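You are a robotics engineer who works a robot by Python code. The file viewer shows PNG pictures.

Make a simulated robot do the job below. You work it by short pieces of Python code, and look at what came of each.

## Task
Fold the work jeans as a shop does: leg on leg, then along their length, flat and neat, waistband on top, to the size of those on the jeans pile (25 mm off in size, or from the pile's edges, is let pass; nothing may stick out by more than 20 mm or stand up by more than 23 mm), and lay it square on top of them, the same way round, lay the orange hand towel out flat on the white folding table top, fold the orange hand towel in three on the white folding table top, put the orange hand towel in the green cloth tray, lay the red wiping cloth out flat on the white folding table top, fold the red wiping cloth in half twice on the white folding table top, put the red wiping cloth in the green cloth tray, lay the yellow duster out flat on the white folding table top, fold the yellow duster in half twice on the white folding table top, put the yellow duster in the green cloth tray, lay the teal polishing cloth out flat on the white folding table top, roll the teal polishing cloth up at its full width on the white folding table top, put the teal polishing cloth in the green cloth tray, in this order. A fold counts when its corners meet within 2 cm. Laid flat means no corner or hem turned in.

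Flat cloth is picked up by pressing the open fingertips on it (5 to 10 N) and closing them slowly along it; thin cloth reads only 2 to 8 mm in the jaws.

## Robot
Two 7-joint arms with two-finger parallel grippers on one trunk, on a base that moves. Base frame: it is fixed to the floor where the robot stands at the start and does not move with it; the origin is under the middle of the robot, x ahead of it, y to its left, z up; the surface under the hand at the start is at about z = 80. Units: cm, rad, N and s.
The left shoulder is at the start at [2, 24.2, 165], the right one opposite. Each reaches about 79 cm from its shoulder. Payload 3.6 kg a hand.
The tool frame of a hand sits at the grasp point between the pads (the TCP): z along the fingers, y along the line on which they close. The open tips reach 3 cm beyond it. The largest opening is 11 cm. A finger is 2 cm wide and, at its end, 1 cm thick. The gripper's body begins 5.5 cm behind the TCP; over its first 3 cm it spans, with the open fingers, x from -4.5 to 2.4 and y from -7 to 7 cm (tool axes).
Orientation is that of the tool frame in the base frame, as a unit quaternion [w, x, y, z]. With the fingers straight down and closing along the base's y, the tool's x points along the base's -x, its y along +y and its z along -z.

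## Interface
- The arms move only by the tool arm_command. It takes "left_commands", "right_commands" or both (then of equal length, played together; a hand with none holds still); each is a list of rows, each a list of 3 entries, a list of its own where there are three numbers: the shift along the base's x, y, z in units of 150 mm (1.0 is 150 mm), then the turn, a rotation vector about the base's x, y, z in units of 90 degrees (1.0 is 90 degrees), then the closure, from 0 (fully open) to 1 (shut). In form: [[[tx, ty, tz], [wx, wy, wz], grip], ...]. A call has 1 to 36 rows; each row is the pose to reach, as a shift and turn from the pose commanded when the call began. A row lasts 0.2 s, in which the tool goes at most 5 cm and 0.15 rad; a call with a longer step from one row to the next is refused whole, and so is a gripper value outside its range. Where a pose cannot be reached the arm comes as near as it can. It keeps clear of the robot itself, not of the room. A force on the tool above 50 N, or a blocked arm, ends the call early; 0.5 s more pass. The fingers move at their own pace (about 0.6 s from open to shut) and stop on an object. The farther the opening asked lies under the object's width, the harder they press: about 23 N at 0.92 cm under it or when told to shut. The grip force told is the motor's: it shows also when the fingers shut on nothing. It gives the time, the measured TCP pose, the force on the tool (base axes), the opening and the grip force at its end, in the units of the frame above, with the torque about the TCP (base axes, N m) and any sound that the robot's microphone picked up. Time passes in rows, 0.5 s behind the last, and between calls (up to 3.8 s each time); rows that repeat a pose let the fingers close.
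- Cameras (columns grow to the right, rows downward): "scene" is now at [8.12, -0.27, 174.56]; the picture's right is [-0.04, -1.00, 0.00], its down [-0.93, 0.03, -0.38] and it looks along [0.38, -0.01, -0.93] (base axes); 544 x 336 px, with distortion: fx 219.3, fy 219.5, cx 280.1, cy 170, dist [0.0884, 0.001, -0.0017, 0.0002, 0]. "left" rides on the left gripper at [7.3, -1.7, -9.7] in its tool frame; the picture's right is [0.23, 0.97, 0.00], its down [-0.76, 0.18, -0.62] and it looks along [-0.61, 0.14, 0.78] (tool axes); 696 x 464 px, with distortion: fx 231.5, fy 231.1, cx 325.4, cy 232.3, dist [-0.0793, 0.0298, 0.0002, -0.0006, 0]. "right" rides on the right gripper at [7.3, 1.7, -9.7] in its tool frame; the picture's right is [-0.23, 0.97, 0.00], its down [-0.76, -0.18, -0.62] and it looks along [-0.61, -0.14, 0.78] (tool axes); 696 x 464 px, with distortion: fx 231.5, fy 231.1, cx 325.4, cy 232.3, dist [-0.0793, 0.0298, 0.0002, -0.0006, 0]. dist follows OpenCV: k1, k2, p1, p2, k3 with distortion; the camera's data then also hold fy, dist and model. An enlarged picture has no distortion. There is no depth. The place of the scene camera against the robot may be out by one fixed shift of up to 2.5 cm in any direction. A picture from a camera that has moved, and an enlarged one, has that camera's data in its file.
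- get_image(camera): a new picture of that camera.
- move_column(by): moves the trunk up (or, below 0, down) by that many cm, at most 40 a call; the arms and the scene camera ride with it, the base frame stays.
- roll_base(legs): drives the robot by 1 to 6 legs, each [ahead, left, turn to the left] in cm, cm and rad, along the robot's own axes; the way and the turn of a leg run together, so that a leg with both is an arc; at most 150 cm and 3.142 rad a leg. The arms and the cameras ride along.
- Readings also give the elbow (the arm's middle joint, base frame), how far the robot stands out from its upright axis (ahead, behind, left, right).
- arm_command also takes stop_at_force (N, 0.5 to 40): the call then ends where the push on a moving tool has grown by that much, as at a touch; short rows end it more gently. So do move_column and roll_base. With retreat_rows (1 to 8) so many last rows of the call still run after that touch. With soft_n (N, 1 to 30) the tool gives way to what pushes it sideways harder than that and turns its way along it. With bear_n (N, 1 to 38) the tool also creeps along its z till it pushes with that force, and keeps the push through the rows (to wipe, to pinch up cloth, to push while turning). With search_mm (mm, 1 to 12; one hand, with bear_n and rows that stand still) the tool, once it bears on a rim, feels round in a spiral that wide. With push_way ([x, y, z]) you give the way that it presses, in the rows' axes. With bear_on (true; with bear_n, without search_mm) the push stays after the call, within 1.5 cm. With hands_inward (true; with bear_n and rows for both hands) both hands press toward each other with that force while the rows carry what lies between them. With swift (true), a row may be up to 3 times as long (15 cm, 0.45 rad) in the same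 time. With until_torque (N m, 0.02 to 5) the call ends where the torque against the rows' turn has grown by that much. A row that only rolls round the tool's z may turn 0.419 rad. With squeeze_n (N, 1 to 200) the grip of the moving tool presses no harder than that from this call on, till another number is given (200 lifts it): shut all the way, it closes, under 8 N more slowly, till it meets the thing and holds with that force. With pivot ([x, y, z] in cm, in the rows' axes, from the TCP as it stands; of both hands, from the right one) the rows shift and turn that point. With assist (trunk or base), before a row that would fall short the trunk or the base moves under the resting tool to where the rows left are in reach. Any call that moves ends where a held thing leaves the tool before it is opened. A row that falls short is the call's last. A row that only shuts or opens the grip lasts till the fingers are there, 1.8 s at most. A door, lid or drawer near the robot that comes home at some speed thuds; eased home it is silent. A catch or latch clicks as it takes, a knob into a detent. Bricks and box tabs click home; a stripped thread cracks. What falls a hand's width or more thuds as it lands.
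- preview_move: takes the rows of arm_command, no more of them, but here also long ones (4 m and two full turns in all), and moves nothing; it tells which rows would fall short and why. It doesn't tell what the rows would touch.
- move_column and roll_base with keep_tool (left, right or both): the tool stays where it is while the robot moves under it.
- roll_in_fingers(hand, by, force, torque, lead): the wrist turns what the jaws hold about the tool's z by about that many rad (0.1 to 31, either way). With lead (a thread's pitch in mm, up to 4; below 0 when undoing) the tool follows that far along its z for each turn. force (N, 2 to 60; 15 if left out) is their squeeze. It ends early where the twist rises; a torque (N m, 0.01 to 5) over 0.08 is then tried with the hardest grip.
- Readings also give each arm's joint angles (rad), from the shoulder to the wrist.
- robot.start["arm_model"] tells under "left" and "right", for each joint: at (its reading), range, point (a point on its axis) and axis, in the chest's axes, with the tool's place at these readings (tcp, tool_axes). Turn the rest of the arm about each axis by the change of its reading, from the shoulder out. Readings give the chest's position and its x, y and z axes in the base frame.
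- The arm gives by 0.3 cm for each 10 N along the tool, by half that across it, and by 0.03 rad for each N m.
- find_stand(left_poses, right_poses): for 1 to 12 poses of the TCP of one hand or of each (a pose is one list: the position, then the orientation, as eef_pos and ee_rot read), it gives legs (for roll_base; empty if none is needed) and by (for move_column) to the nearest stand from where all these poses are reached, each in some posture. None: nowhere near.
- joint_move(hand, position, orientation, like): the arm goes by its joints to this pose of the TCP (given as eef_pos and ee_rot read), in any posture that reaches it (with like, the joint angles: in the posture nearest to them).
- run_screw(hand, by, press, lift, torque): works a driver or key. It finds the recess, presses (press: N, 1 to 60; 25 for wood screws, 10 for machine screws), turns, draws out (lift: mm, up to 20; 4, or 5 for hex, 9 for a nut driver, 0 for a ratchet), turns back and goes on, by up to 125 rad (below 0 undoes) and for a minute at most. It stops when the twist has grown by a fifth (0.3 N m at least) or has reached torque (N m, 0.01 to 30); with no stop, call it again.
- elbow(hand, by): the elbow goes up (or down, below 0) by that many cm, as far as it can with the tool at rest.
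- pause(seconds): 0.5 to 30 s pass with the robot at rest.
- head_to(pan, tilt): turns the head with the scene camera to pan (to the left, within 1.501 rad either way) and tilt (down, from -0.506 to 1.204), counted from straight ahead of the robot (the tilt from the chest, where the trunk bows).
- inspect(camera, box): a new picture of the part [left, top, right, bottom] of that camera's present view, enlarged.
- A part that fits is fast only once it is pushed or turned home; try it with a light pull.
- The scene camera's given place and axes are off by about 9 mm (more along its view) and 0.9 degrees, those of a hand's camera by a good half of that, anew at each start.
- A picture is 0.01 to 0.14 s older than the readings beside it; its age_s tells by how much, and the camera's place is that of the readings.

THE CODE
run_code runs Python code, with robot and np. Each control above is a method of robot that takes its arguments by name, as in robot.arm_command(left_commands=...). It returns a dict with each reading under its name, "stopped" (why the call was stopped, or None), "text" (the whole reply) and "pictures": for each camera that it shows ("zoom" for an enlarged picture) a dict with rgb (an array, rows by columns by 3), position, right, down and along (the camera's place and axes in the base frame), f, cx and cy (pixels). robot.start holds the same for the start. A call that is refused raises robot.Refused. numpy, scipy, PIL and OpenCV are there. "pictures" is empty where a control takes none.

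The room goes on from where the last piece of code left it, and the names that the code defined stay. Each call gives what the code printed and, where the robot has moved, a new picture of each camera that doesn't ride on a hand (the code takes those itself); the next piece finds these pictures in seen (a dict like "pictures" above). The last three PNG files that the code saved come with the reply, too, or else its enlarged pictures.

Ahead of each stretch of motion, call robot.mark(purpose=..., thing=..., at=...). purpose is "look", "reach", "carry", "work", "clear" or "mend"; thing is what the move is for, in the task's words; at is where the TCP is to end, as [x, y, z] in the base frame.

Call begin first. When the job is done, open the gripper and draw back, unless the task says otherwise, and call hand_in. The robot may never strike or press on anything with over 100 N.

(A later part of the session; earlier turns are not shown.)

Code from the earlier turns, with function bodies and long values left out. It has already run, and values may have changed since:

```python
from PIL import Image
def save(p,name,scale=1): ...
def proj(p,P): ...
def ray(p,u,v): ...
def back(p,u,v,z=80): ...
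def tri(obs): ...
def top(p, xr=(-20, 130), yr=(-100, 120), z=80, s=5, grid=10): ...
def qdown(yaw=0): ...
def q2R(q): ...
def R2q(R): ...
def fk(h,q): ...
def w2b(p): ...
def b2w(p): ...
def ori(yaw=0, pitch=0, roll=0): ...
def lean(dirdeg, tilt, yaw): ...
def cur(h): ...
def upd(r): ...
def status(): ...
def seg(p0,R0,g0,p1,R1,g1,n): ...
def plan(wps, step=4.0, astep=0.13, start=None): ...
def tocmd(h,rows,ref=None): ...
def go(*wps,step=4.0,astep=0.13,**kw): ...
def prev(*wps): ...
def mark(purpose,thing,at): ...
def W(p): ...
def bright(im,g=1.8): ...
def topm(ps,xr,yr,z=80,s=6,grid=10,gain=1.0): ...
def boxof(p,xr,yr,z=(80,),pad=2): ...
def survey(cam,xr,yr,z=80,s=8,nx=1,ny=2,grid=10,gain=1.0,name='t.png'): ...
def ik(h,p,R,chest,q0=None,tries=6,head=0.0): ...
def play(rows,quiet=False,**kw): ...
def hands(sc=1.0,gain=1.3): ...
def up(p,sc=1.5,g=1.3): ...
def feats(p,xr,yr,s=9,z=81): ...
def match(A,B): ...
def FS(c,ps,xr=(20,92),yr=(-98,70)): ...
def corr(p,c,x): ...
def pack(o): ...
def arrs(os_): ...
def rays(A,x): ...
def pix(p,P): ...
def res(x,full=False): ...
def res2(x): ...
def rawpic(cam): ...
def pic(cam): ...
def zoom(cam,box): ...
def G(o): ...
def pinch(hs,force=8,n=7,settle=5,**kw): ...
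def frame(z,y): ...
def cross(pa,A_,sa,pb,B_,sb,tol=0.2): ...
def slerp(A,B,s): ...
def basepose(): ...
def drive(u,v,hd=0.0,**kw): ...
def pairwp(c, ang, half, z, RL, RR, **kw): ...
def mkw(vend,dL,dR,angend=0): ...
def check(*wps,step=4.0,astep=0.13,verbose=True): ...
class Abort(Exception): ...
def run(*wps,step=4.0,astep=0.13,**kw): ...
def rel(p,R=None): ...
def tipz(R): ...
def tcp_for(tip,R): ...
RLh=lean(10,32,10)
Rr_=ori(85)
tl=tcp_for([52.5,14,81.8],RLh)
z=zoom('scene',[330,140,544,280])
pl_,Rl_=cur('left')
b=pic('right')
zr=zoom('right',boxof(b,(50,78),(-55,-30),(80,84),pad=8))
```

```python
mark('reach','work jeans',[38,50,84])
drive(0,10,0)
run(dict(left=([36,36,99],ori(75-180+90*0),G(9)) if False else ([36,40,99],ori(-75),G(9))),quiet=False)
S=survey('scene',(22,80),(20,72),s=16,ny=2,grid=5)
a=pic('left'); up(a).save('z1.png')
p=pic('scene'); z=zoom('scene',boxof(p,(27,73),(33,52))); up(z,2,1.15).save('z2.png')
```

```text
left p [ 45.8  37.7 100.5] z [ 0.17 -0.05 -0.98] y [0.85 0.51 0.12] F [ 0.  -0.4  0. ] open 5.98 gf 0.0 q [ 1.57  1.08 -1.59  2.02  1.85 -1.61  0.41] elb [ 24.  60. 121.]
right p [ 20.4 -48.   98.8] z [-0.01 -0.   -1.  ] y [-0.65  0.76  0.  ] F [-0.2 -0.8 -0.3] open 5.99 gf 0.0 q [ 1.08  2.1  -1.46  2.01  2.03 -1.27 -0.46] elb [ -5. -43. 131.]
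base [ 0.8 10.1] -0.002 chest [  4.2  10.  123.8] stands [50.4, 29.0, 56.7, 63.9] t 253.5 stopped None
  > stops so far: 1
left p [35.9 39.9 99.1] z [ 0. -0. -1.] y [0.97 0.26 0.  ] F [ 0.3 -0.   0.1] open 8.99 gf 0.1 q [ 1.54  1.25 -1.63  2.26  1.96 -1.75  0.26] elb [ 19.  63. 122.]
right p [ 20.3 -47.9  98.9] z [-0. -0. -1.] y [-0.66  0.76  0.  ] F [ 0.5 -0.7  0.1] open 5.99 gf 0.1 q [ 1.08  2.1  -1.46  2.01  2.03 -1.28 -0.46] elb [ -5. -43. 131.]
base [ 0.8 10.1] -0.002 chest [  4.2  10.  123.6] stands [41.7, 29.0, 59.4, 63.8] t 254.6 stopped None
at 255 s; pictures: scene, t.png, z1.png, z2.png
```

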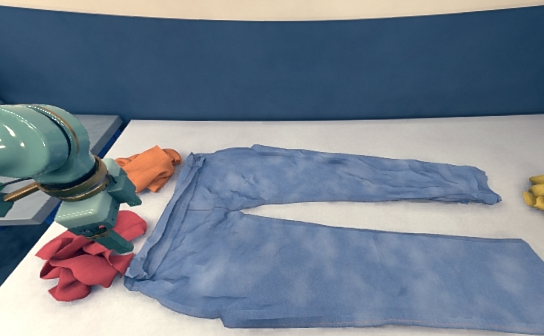

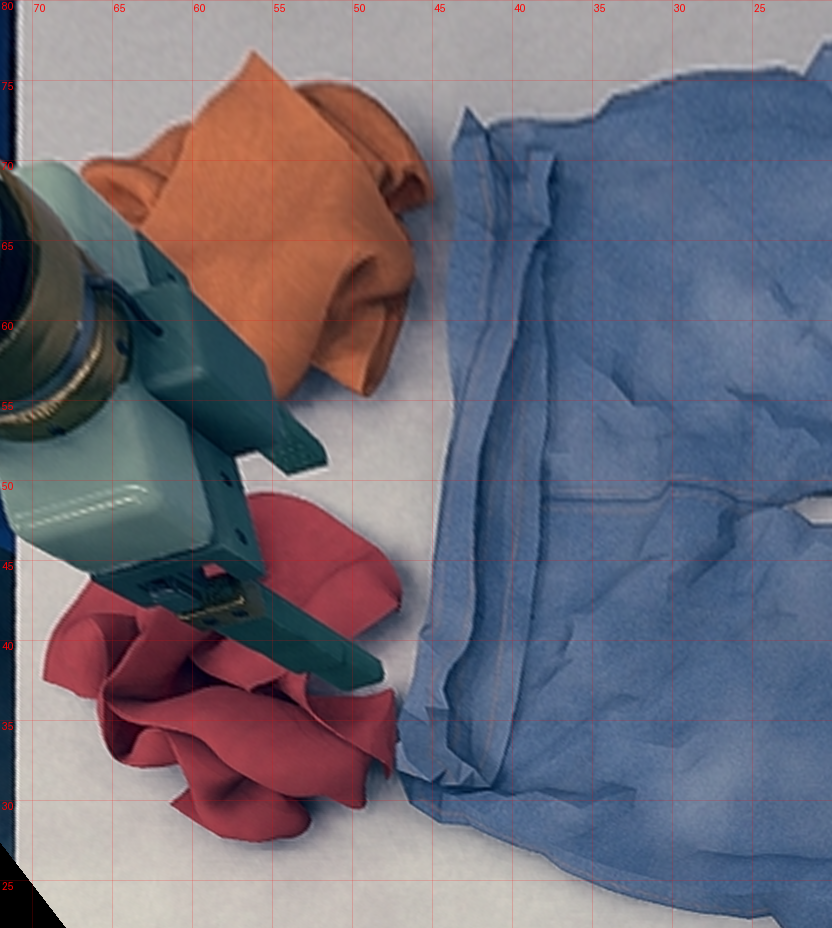

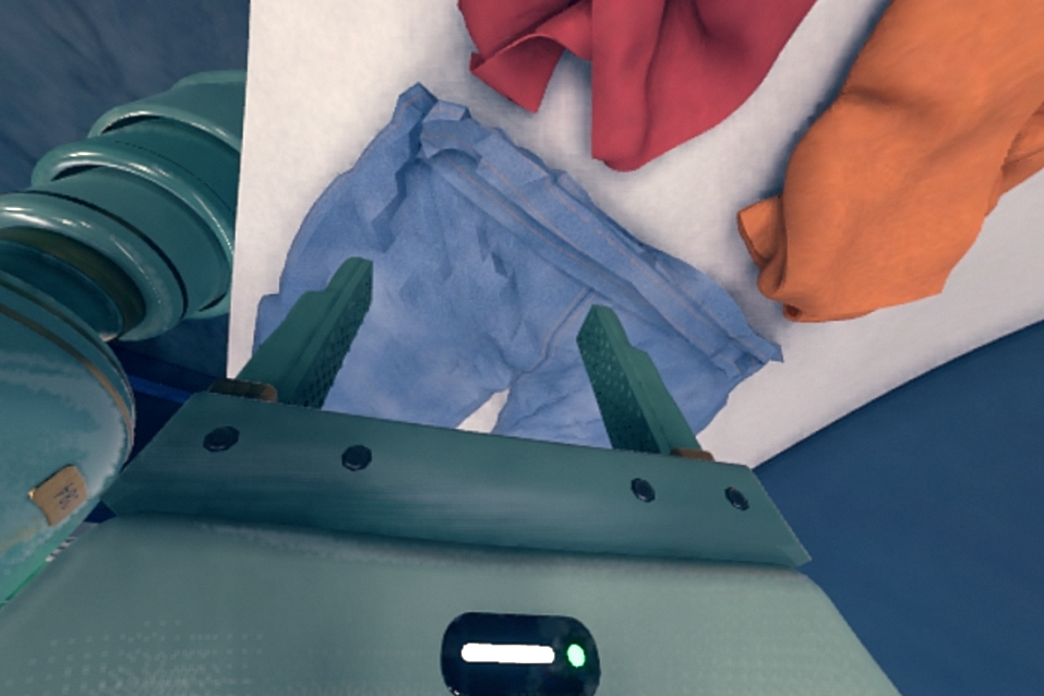

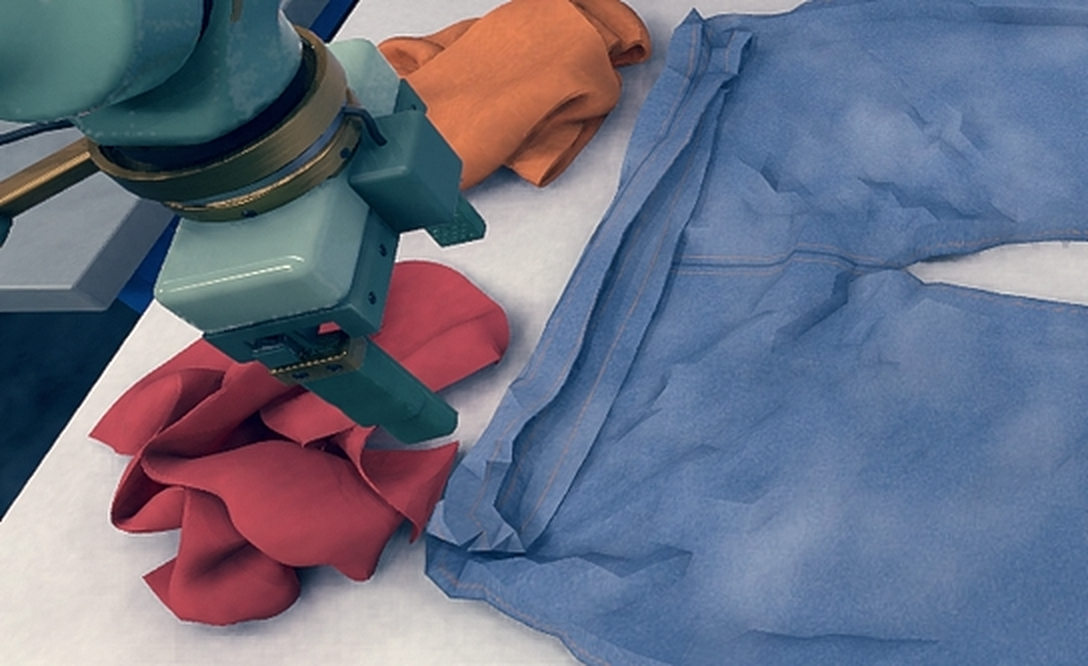

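```python
mark('work','red wiping cloth',[37.5,54,83.4])
R9=ori(-90); g=G(9.5)
run(dict(left=([37.8,46.6,89],R9,g)),dict(left=([37.8,46.6,83.5],R9,g),step=2),dict(left=([37.8,54,83.5],R9,g),step=2),dict(left=([40,51,92],R9,g)),quiet=True)
mark('work','orange hand towel',[60,52,83.4])
run(dict(left=([60,44.5,91],R9,g)),dict(left=([60,44.5,83.5],R9,g),step=2),dict(left=([60,52.5,83.5],R9,g),step=2),dict(left=([59.5,48,91],R9,g)),dict(left=([59.5,33,90],R9,g)))
S=survey('scene',(22,80),(20,72),s=16,ny=2,grid=5)
a=pic('left'); up(a).save('z1.png')
```

```text
> stops so far: 1
PREVIEW(21 rows): left hand would fall short: row 14 (row 14: the arm is stretched; short by 1.1 cm and 0.0 rad; another posture of the arm reaches the last pose; with assist the robot looks for a place from which the rows are in reach)
Traceback (most recent call last):
  File "code64", line 6, in <module>
    run(dict(left=([60,44.5,91],R9,g)),dict(left=([60,44.5,83.5],R9,g),step=2),dict(left=([60,52.5,83.5],R9,g),step=2),dict(left=([59.5,48,91],R9,g)),dict(left=([59.5,33,90],R9,g)))
    ~~~^^^^^^^^^^^^^^^^^^^^^^^^^^^^^^^^^^^^^^^^^^^^^^^^^^^^^^^^^^^^^^^^^^^^^^^^^^^^^^^^^^^^^^^^^^^^^^^^^^^^^^^^^^^^^^^^^^^^^^^^^^^^^^^^^^^^^^^^^^^^^^^^^^^^^^^^^^^^^^^^^^^^^^^^^^^^^^
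  File "code52", line 12, in run
    if not check(*wps,step=step,astep=astep): raise Abort('preview')
                                              ^^^^^^^^^^^^^^^^^^^^^^
Abort: preview
at 258 s; pictures: scene
```

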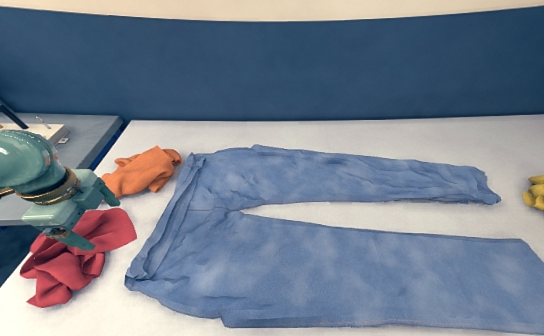

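```python
R9t=lean(90,15,-90)
def T(tip,R,g): return (tcp_for(tip,R),R,g)
run(dict(left=T([59.5,44.3,88],R9t,g)),dict(left=T([59.5,44.3,80.7],R9t,g),step=2),dict(left=T([59.5,52.5,80.7],R9t,g),step=2),dict(left=T([59,48,88],R9t,g)),dict(left=T([59.5,33,88],R9t,g)))
S=survey('scene',(22,80),(20,72),s=16,ny=2,grid=5)
a=pic('left'); up(a).save('z1.png')
```

```text
> stops so far: 1
left p [59.5 31.9 90.9] z [-0.    0.26 -0.97] y [ 1. -0. -0.] F [ 0.2 -0.1 -0.7] open 9.49 gf 0.0 q [ 1.45  0.34 -1.65  0.97  1.83 -1.8  -0.32] elb [ 35.  42. 117.]
right p [ 20.3 -47.9  98.9] z [-0.01  0.   -1.  ] y [-0.66  0.76  0.  ] F [-0.3  0.9  0. ] open 5.99 gf 0.1 q [ 1.08  2.1  -1.46  2.01  2.03 -1.28 -0.46] elb [ -5. -42. 131.]
base [ 0.8 10.1] 0.0 chest [  4.1  10.  123.8] stands [65.5, 29.0, 38.5, 63.8] t 262.8 stopped None
at 263 s; pictures: scene, t.png, z1.png
```

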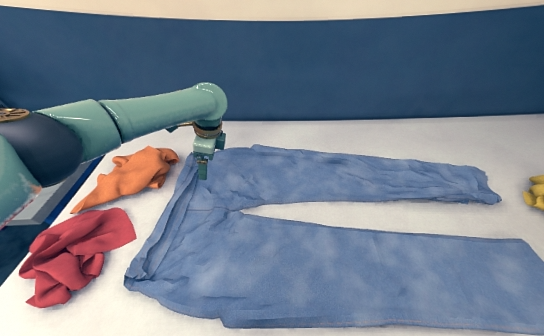

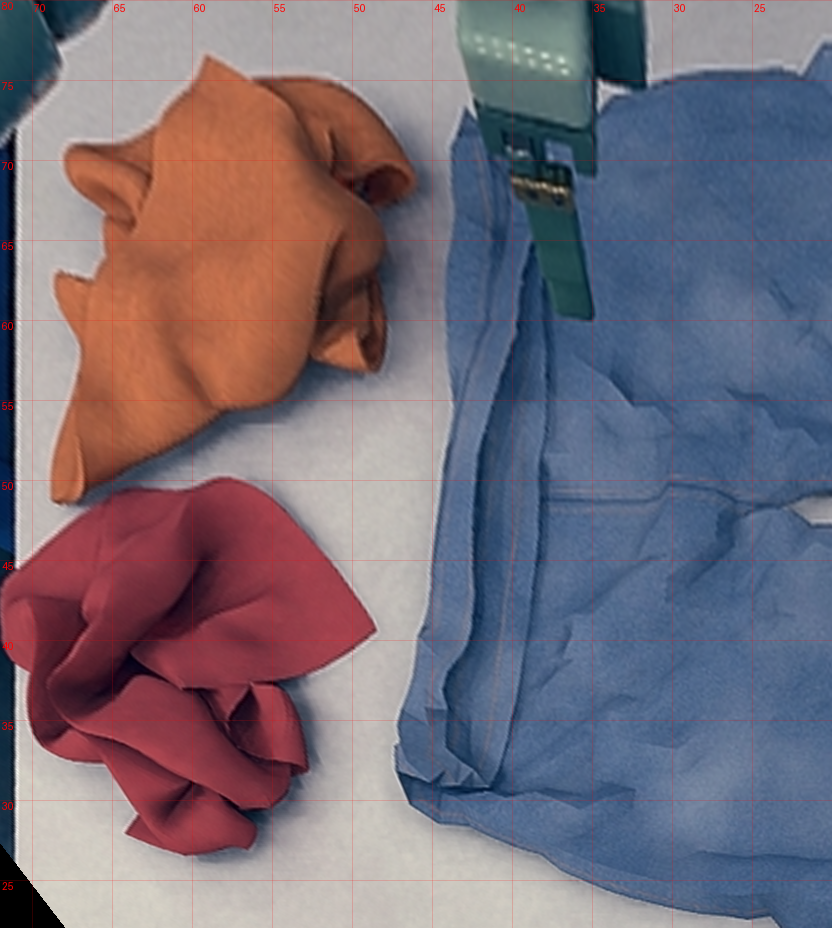

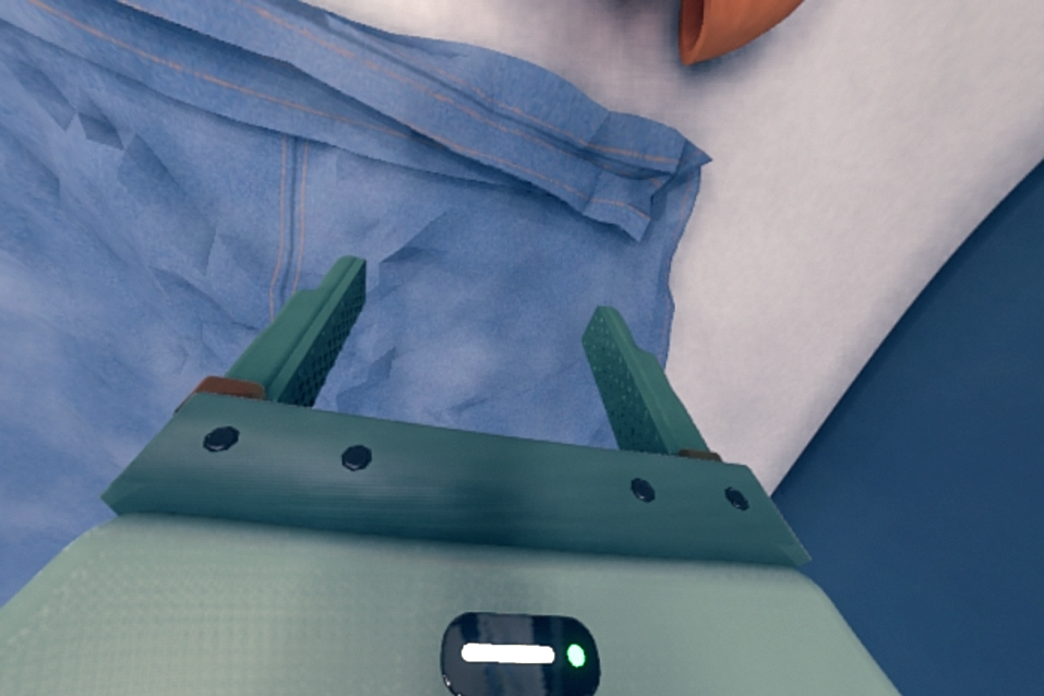

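```python
mark('work','work jeans',[59.5,49,84])
R9s=lean(90,10,-90)
run(dict(left=T([59.5,33,81.1],R9s,g),step=2),dict(left=T([59.5,42,81.0],R9s,g),step=1.5),dict(left=T([59.3,49,81.0],R9s,g),step=1.2))
S=survey('scene',(22,80),(20,72),s=16,ny=2,grid=5)
a=pic('left'); up(a).save('z1.png')
```

```text
> stops so far: 1
left p [59.3 48.6 83.9] z [-0.    0.17 -0.98] y [ 1.  0. -0.] F [-0.4 -0.6  0.3] open 9.49 gf 0.1 q [ 1.29  0.52 -1.53  0.7   1.72 -1.48 -0.89] elb [ 32.  48. 113.]
right p [ 20.3 -47.9  98.9] z [-0. -0. -1.] y [-0.66  0.76  0.  ] F [-0.7 -0.2 -0.3] open 5.99 gf 0.1 q [ 1.08  2.09 -1.46  2.01  2.02 -1.27 -0.46] elb [ -5. -42. 131.]
base [ 0.8 10.1] 0.0 chest [  4.1  10.1 123.8] stands [65.3, 29.0, 46.5, 63.8] t 267.2 stopped None
at 267 s; pictures: scene, t.png, z1.png
```

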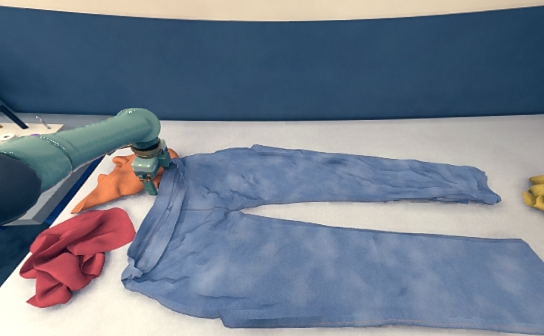

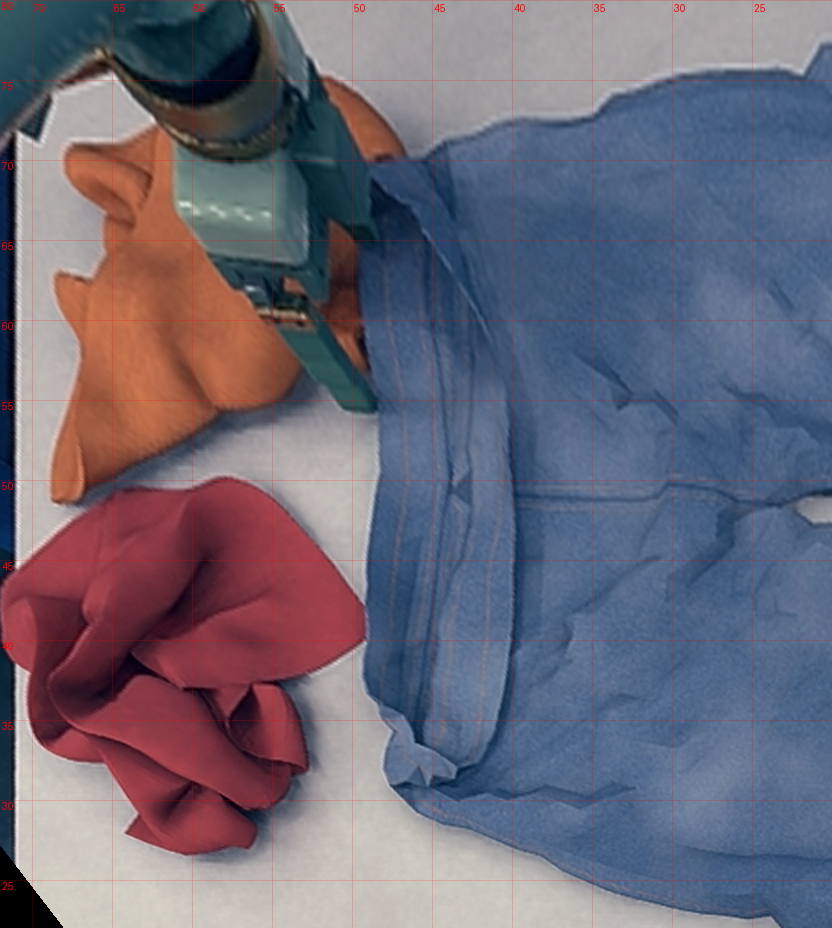

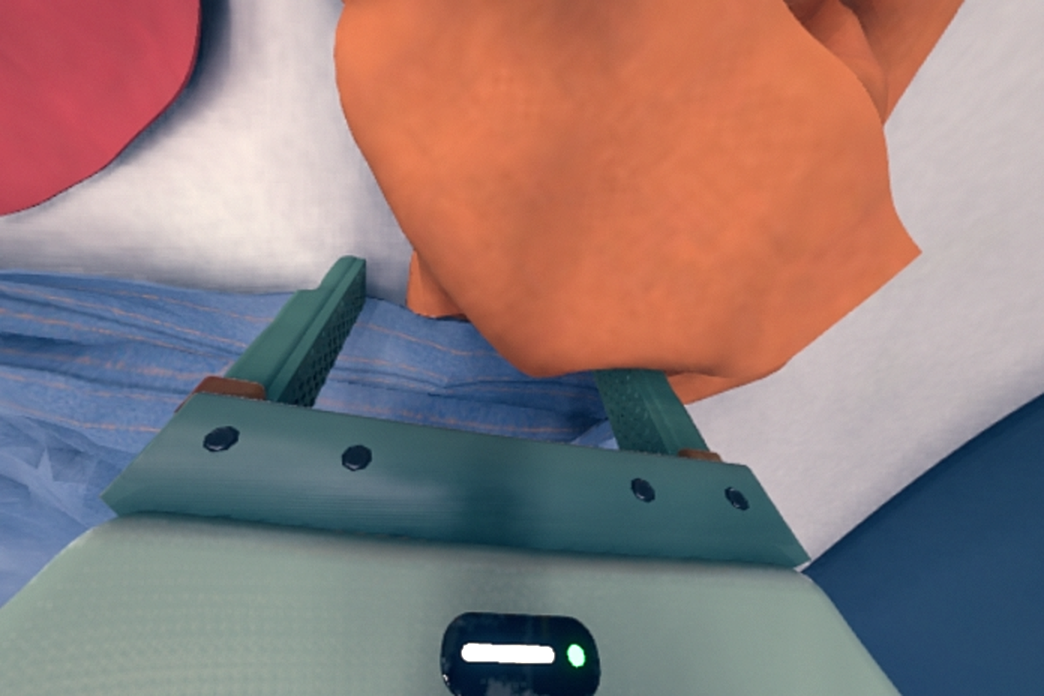

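```python
mark('work','work jeans',[37,53,84])
run(dict(left=T([58.5,48,88],R9s,g),step=3),dict(left=T([37.3,34.5,87],R9s,g)),dict(left=T([37.3,34.5,81.0],R9s,g),step=2),dict(left=T([37.3,44,80.9],R9s,g),step=1.5),dict(left=T([37,54,80.8],R9s,g),step=1.2),dict(left=T([36,54,89],R9s,g),step=3),dict(left=T([32,52,96],R9s,g),step=3))
S=survey('scene',(22,80),(20,72),s=16,ny=2,grid=5)
a=pic('left'); up(a).save('z1.png')
p=pic('scene'); z=zoom('scene',boxof(p,(27,73),(33,54))); up(z,2,1.15).save('z2.png')
```

```text
> stops so far: 1
left p [32.  51.4 98.8] z [ 0.    0.18 -0.98] y [1. 0. 0.] F [-0.2 -0.6 -0.1] open 9.49 gf 0.0 q [ 1.43  1.56 -1.56  2.3   1.86 -1.84 -0.22] elb [  9.  65. 123.]
right p [ 20.3 -47.9  98.9] z [-0. -0. -1.] y [-0.66  0.76  0.  ] F [-0.7  0.2  0. ] open 5.99 gf 0.0 q [ 1.08  2.09 -1.46  2.01  2.02 -1.27 -0.46] elb [ -5. -42. 131.]
base [ 0.8 10.1] -0.002 chest [  4.   10.1 123.8] stands [37.9, 29.0, 61.9, 63.8] t 274.8 stopped None
at 275 s; pictures: scene, t.png, z1.png, z2.png
```

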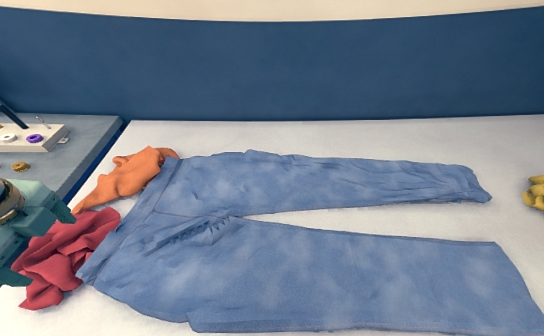

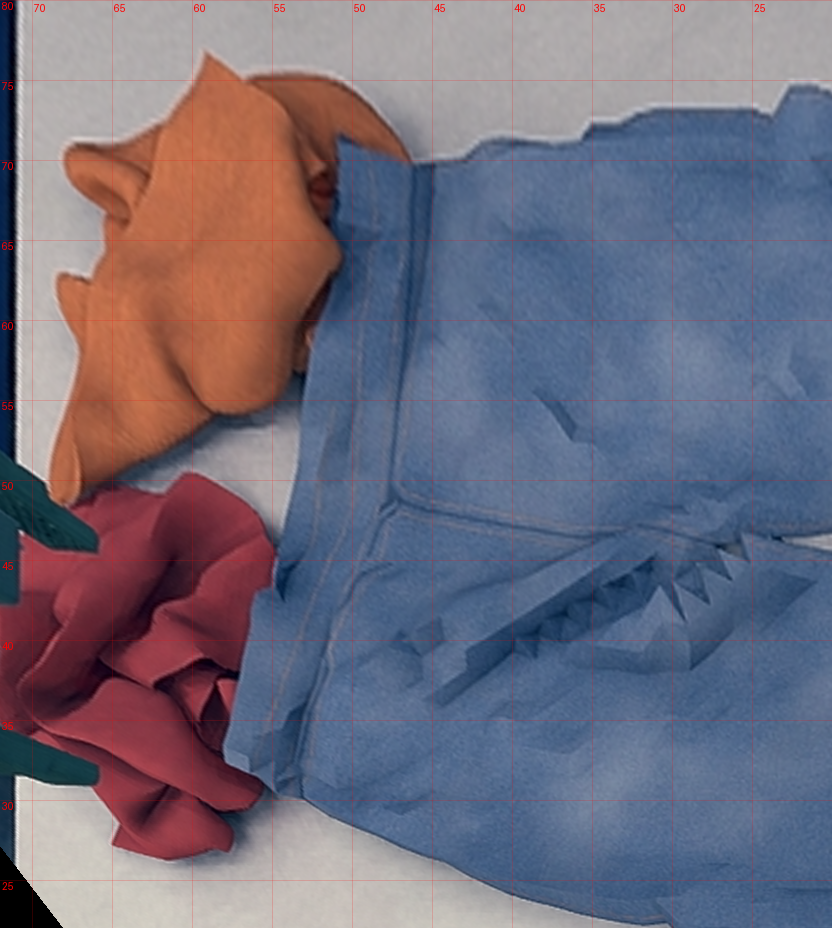

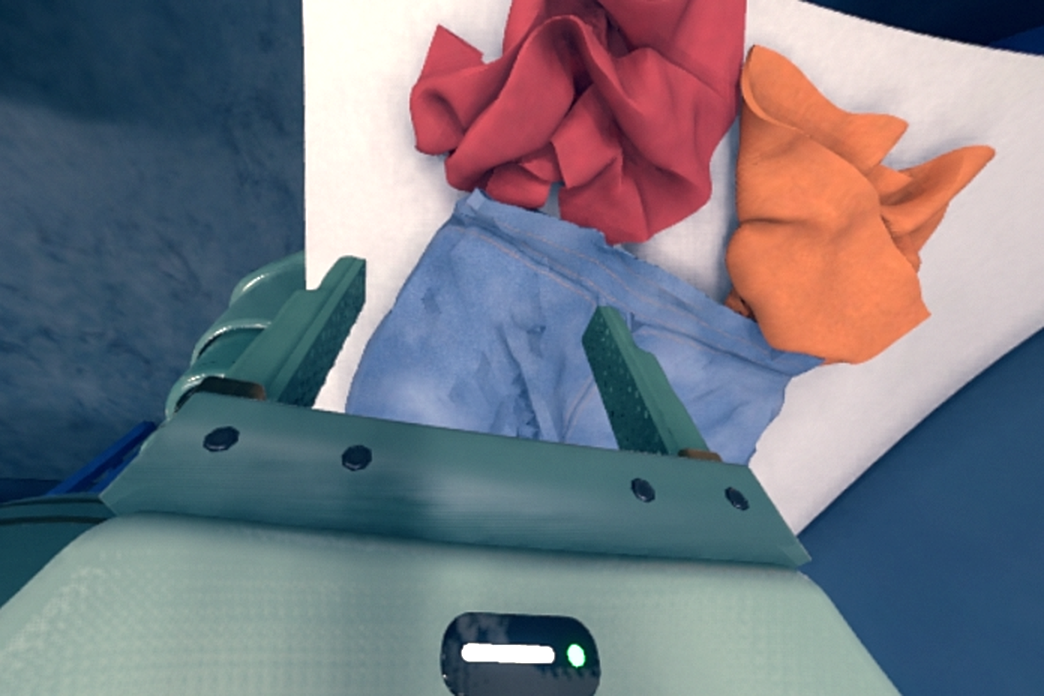

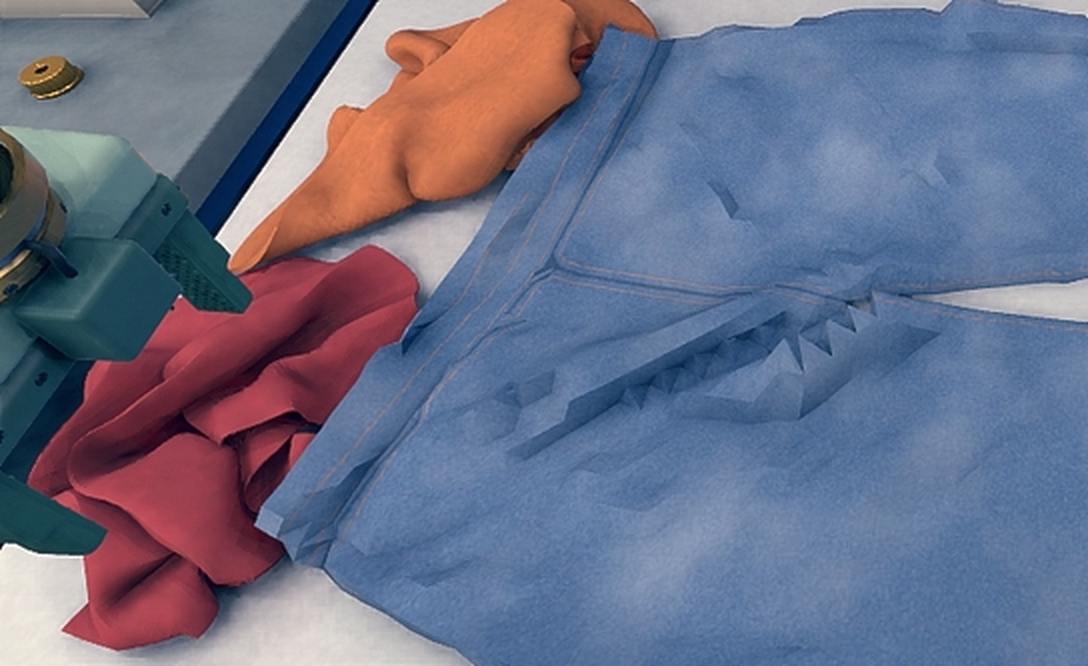

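```python
S=survey('scene',(15,85),(-65,65),s=9,ny=4)
```

```text
at 275 s; pictures: t.png
```

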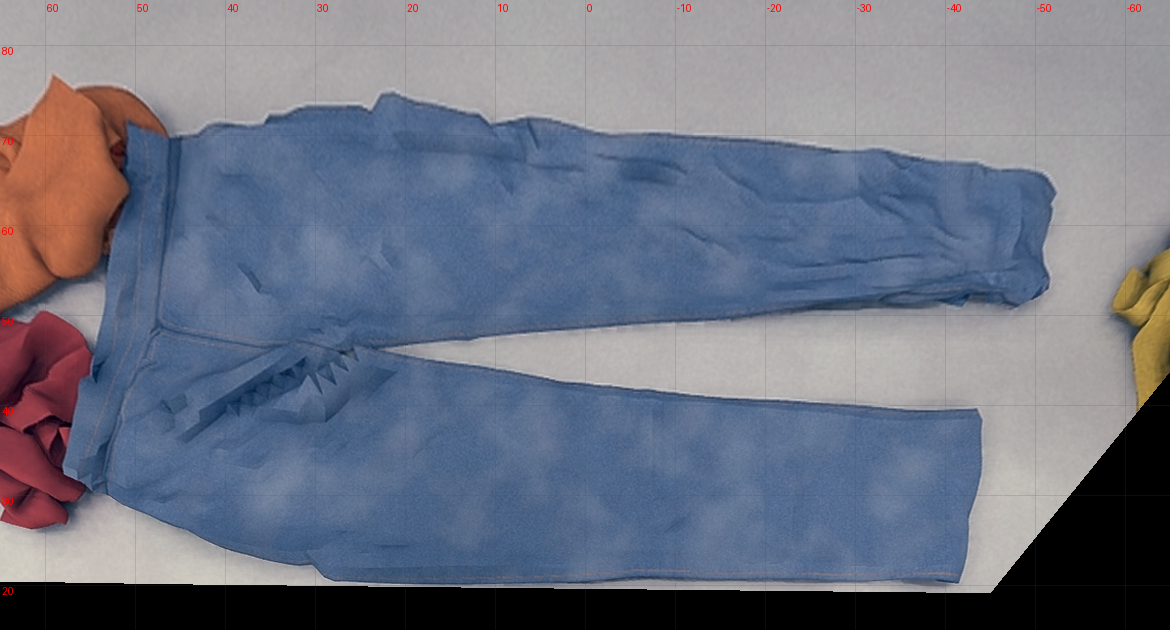

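```python
mark('work','work jeans',[30.5,-49,83.5])
Rr_=ori(90)
run(dict(right=([30.5,-38,89],Rr_,g)),dict(right=([30.5,-38,84.5],Rr_,g),step=2),quiet=True)
go(dict(right=(),n=4),bear_n=5,quiet=True)
p0,_=cur('right'); print(p0)
go(dict(right=(p0+[0,-11,0],None,None),step=1.0),bear_n=5)
S=survey('scene',(15,85),(-65,65),s=9,ny=4)
```

```text
> stops so far: 1
  > stops so far: 1
[ 30.55499894 -38.01057932  83.93      ]
  > stops so far: 1
left p [31.9 51.4 98.7] z [ 0.    0.18 -0.98] y [1. 0. 0.] F [0.4 0.1 1.1] open 9.49 gf 0.0 q [ 1.43  1.56 -1.56  2.3   1.86 -1.84 -0.22] elb [  9.  65. 123.]
right p [ 30.4 -48.9  83.6] z [ 0. -0. -1.] y [-1.    0.01  0.  ] F [-0.6  3.   5.6] open 9.49 gf 0.1 q [ 0.91  1.55 -1.51  1.52  1.87 -1.01 -1.34] elb [  9. -45. 122.]
base [ 0.8 10.1] 0.0 chest [  4.   10.2 123.8] stands [37.9, 29.0, 62.0, 69.1] t 281.0 stopped None
at 281 s; pictures: scene, t.png
```

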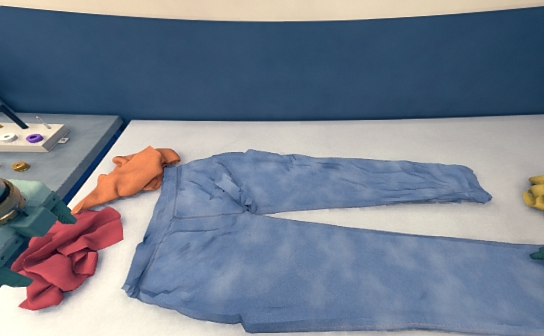

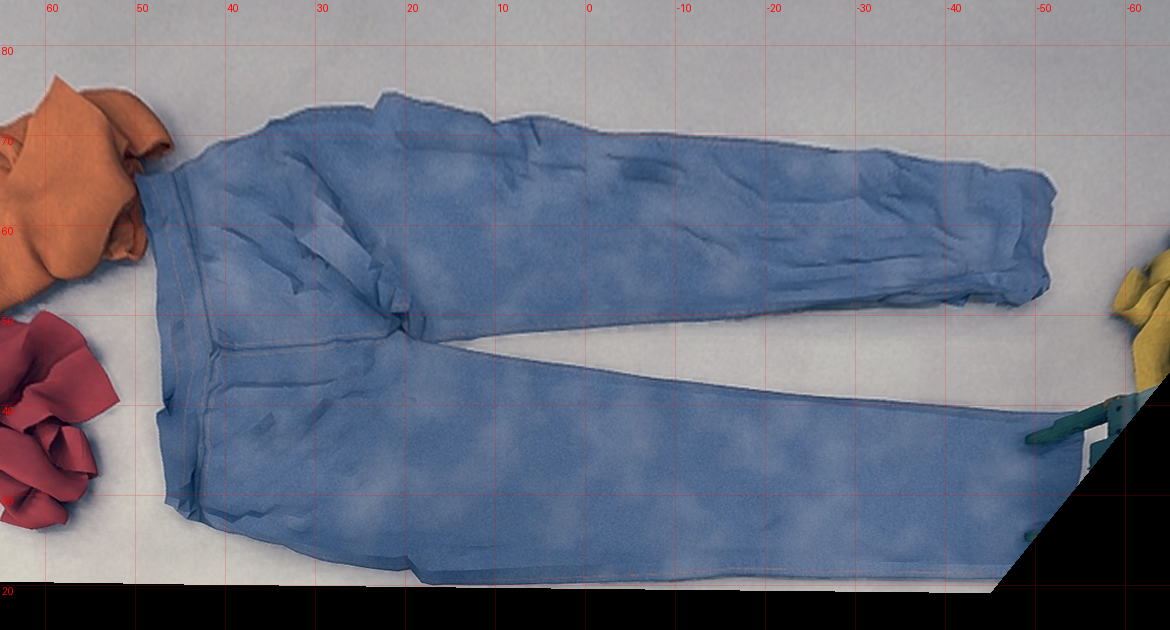

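```python
mark('reach','work jeans',[63,-47,83.5])
run(dict(left=([38,50,98],lean(20,10,-120),G(4.5)),right=([32,-47,95],ori(110),G(4.5)),step=3),quiet=True)
drive(0.5,-2,0)
RLp=lean(0,33,180); RRp=lean(0,33,180)
w=[dict(left=T([52,42,92],lean(0,22,-150),G(4.2)),right=T([50,-50,92],lean(0,20,150),G(4.2))),dict(left=T([65,44.3,87],RLp,G(4.2)),right=T([65,-47,87],RRp,G(4.2)))]
print(check(*w,dict(left=T([65.5,44.3,80.5],RLp,G(4.2)),right=T([65.5,-47,80.5],RRp,G(4.2)))))
run(*w)
hands()
survey('left',(55,75),(35,55),z=80.6,s=30,ny=1,grid=5,name='tl.png',gain=1.2); survey('right',(48,75),(-58,-38),z=80.6,s=30,ny=1,grid=5,name='tr.png',gain=1.4)
```

```text
> stops so far: 1
left p [37.9 37.7 98.2] z [ 0.16  0.06 -0.98] y [ 0.86 -0.51  0.11] F [ 0.   0.  -0.1] open 4.5 gf 0.1 q [ 1.39  1.48 -1.52  2.17  1.73 -1.57 -0.9 ] elb [ 11.  53. 122.]
right p [ 31.9 -59.3  94.8] z [ 0.01 -0.   -1.  ] y [-0.94 -0.35 -0.01] F [-0.2 -0.7 -0.6] open 4.49 gf 0.1 q [ 1.02  1.7  -1.31  1.74  1.98 -1.38 -1.49] elb [  5. -57. 125.]
base [-0.  -2.1] 0.004 chest [  3.7  -2.2 123.7] stands [42.9, 29.1, 61.5, 67.2] t 284.4 stopped None
True
  > stops so far: 1
left p [63.2 44.5 89.5] z [ 0.54  0.01 -0.84] y [ 0.   -1.   -0.01] F [-0.6  0.7 -0.5] open 4.28 gf 0.0 q [ 1.24  0.9  -1.43  1.02  1.55 -0.8  -2.75] elb [ 25.  45. 115.]
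right p [ 63.4 -47.   89.7] z [ 0.54 -0.   -0.84] y [-0. -1.  0.] F [-0.9 -0.5  0.5] open 4.28 gf 0.1 q [ 1.11  0.87 -1.19  1.06  1.41 -0.92 -2.69] elb [ 25. -49. 113.]
base [-0. -2.] 0.004 chest [  3.8  -2.  123.8] stands [65.9, 29.1, 53.6, 53.3] t 287.1 stopped None
at 287 s; pictures: scene, hands.png, tl.png, tr.png
```

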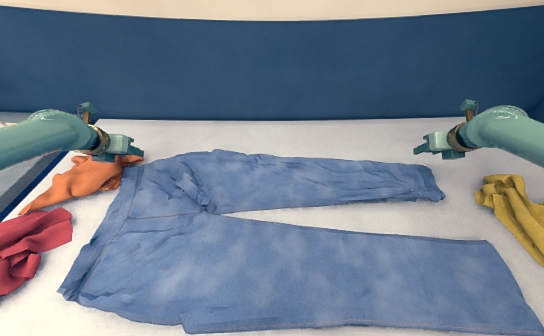

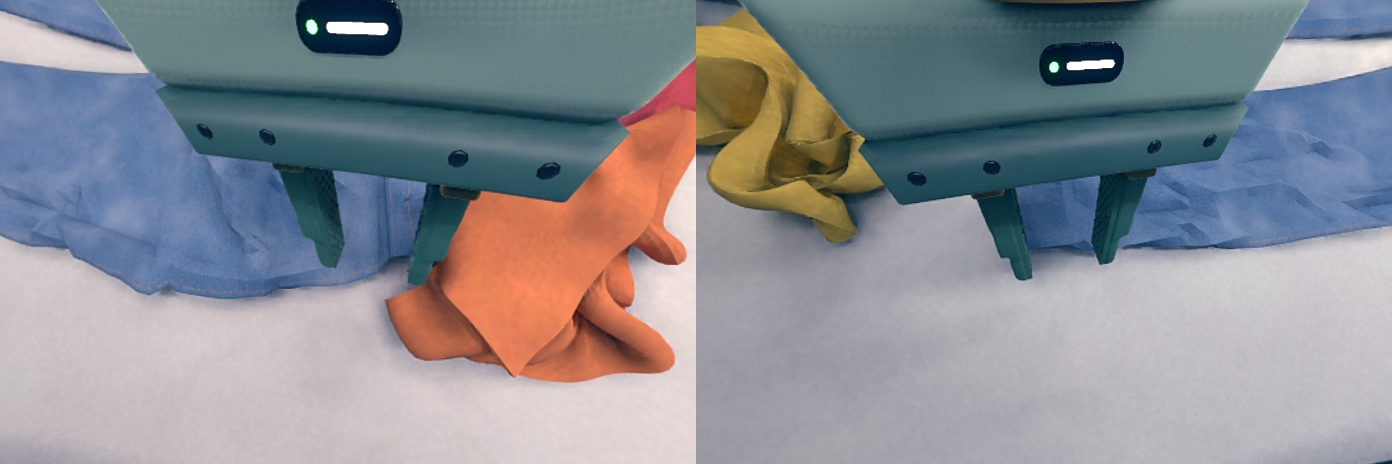

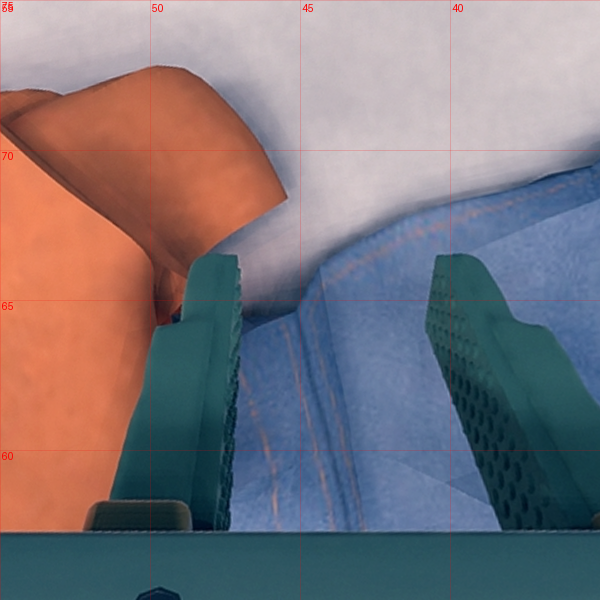

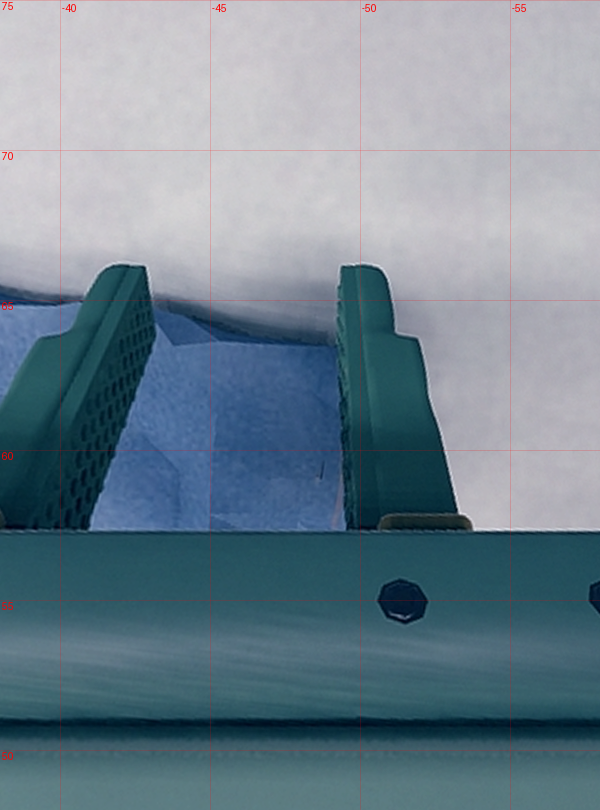

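```python
run(dict(left=T([63.8,44.6,84],RLp,G(4.2)),right=T([62.7,-47.2,84],RRp,G(4.2)),step=2.5),dict(left=T([63.6,44.6,81.9],RLp,G(4.2)),right=T([62.5,-47.2,81.9],RRp,G(4.2)),step=1.5),quiet=True)
pinch(['left','right'],force=8,settle=6)
hands()
```

```text
> stops so far: 1
  > stops so far: 1
left p [62.9 44.5 83.5] z [ 0.55 -0.   -0.84] y [-0. -1.  0.] F [-0.2  0.5  9.8] open 0.77 gf 2.7 q [ 1.12  0.79 -1.38  0.81  1.6  -0.66 -2.95] elb [ 26.  42. 111.]
right p [ 61.8 -47.1  83.3] z [ 0.55  0.   -0.84] y [-0. -1. -0.] F [-0.7  0.6  7.9] open 0.85 gf 7.2 q [ 1.    0.82 -1.19  0.96  1.37 -0.74 -2.78] elb [ 25. -47. 110.]
base [-0. -2.] 0.004 chest [  3.7  -2.  123.8] stands [65.3, 29.2, 52.4, 52.4] t 297.6 stopped None
at 298 s; pictures: scene, hands.png
```

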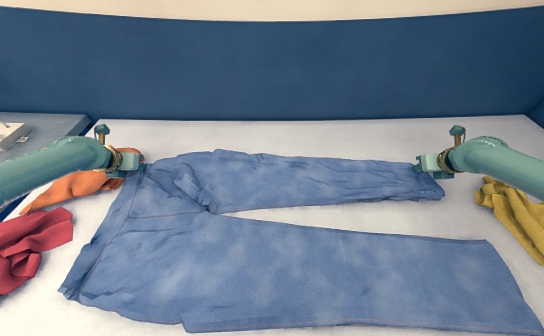

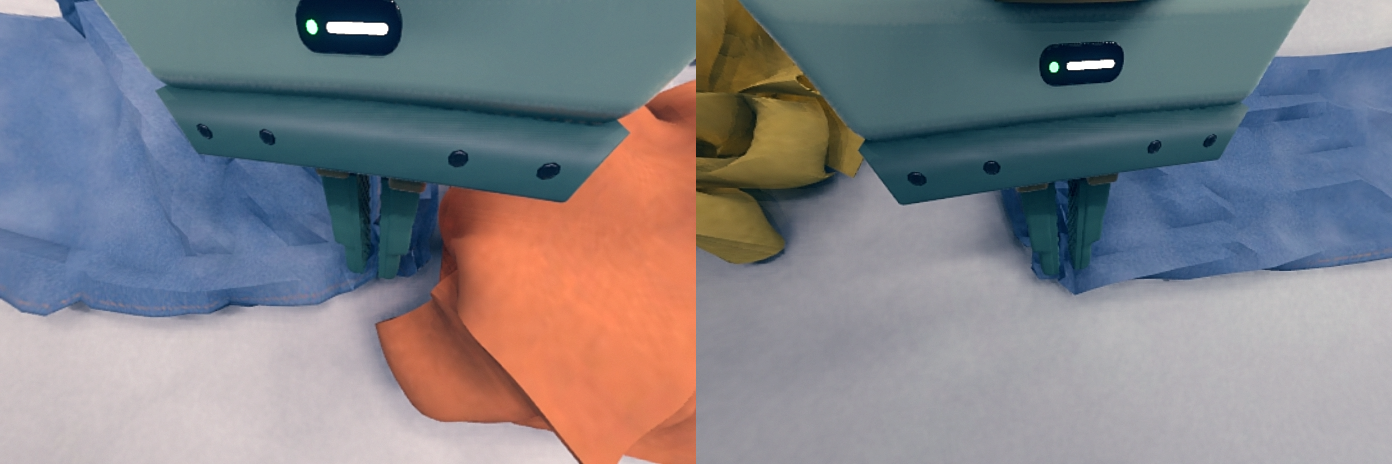

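```python
mark('work','work jeans',[28.5,42.3,85])
pl_,_=cur('left'); pr_,_=cur('right')
run(dict(left=(pl_+[0,0,0.6],None,1),right=(pr_+[0,0,0.6],None,1),n=3),dict(left=(pl_+[-0.7,0,4],None,1),right=(pr_+[-0.7,0,4],None,1),step=1.5))
hands()
zl=zoom('left',[260,150,400,260]); zr=zoom('right',[260,150,400,260]); Image.fromarray(np.hstack([np.asarray(up(zl,1,1.4)),np.asarray(up(zr,1,1.6))])).save('z1.png')
```

```text
> stops so far: 1
left p [62.3 44.5 87.1] z [ 0.54 -0.01 -0.84] y [-0. -1.  0.] F [-0.1 -1.2 -0.6] open 0.3 gf 19.7 q [ 1.17  0.9  -1.4   1.01  1.52 -0.74 -2.78] elb [ 25.  45. 114.]
right p [ 61.  -47.1  87. ] z [ 0.54  0.   -0.84] y [-0. -1. -0.] F [-0.2  0.2 -0.2] open 0.66 gf 3.2 q [ 1.03  0.92 -1.18  1.13  1.35 -0.84 -2.66] elb [ 23. -49. 112.]
base [-0. -2.] 0.004 chest [  3.8  -2.  123.8] stands [64.7, 29.1, 53.7, 54.3] t 299.2 stopped None
at 299 s; pictures: scene, hands.png, z1.png
```

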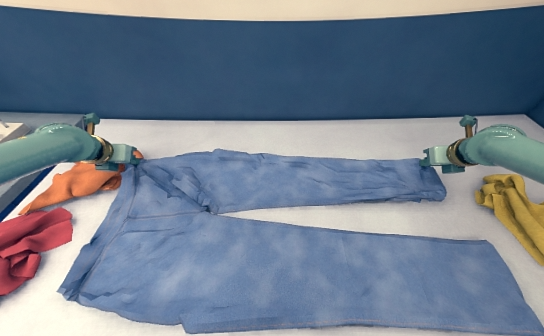

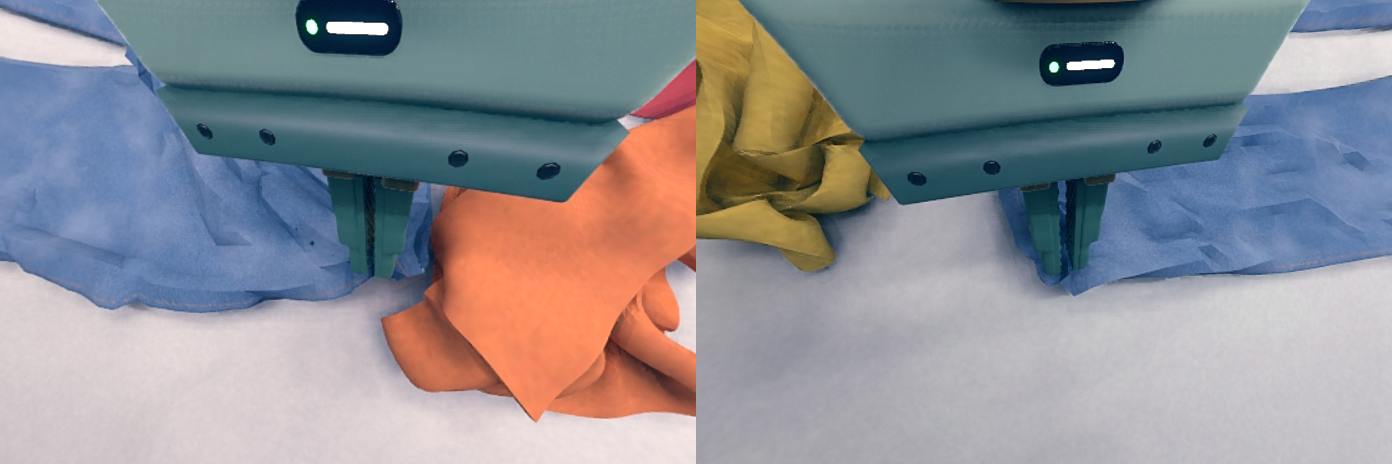

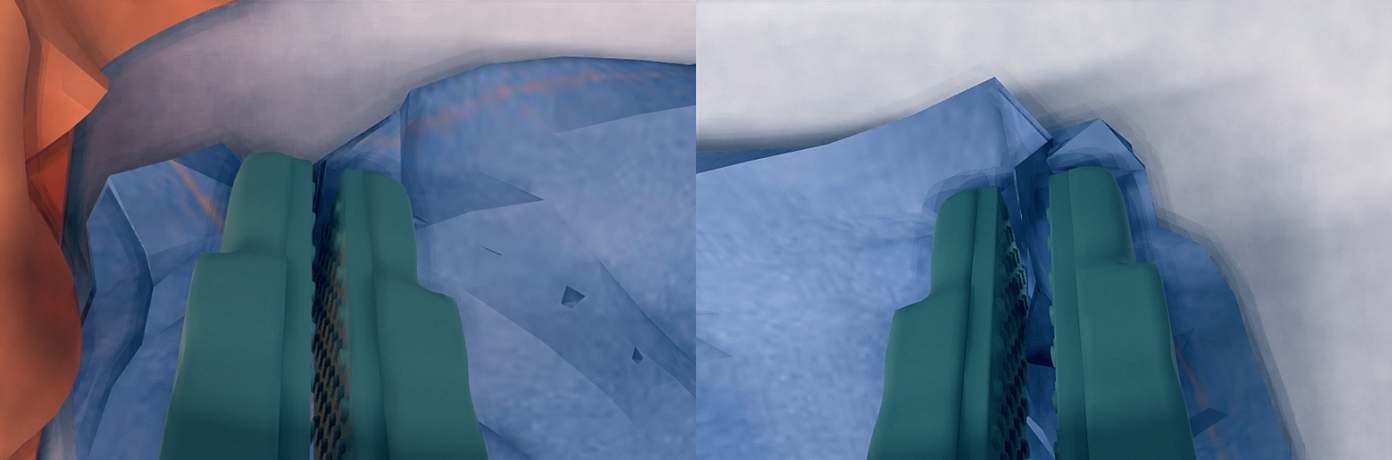

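```python
def TP(tl,tr,tilt,g=1,dl=0,dr=0,**kw): return dict(left=T(tl,lean(dl,tilt,180),g),right=T(tr,lean(dr,tilt,180),g),**kw)
run(TP([61,43.6,89],[62,-49,92],35),TP([53,43,95],[53,-50.5,102],42),step=2.5)
hands()
```

```text
> stops so far: 1
left p [50.9 43.  97. ] z [ 0.67 -0.01 -0.74] y [-0.   -1.    0.01] F [-0.5 -3.8 -1.1] open 0.3 gf 20.0 q [ 1.12  1.43 -1.37  1.86  1.09 -0.74 -2.19] elb [ 12.  53. 120.]
right p [ 50.9 -50.5 104. ] z [ 0.67  0.   -0.74] y [ 0. -1. -0.] F [-0.4  3.9 -1.6] open 0.3 gf 23.2 q [ 1.04  1.5  -1.08  1.84  1.4  -0.89 -2.42] elb [ 10. -57. 122.]
base [-0. -2.] 0.004 chest [  3.8  -2.  123.8] stands [53.9, 29.1, 60.9, 61.2] t 301.9 stopped None
at 302 s; pictures: scene, hands.png
```

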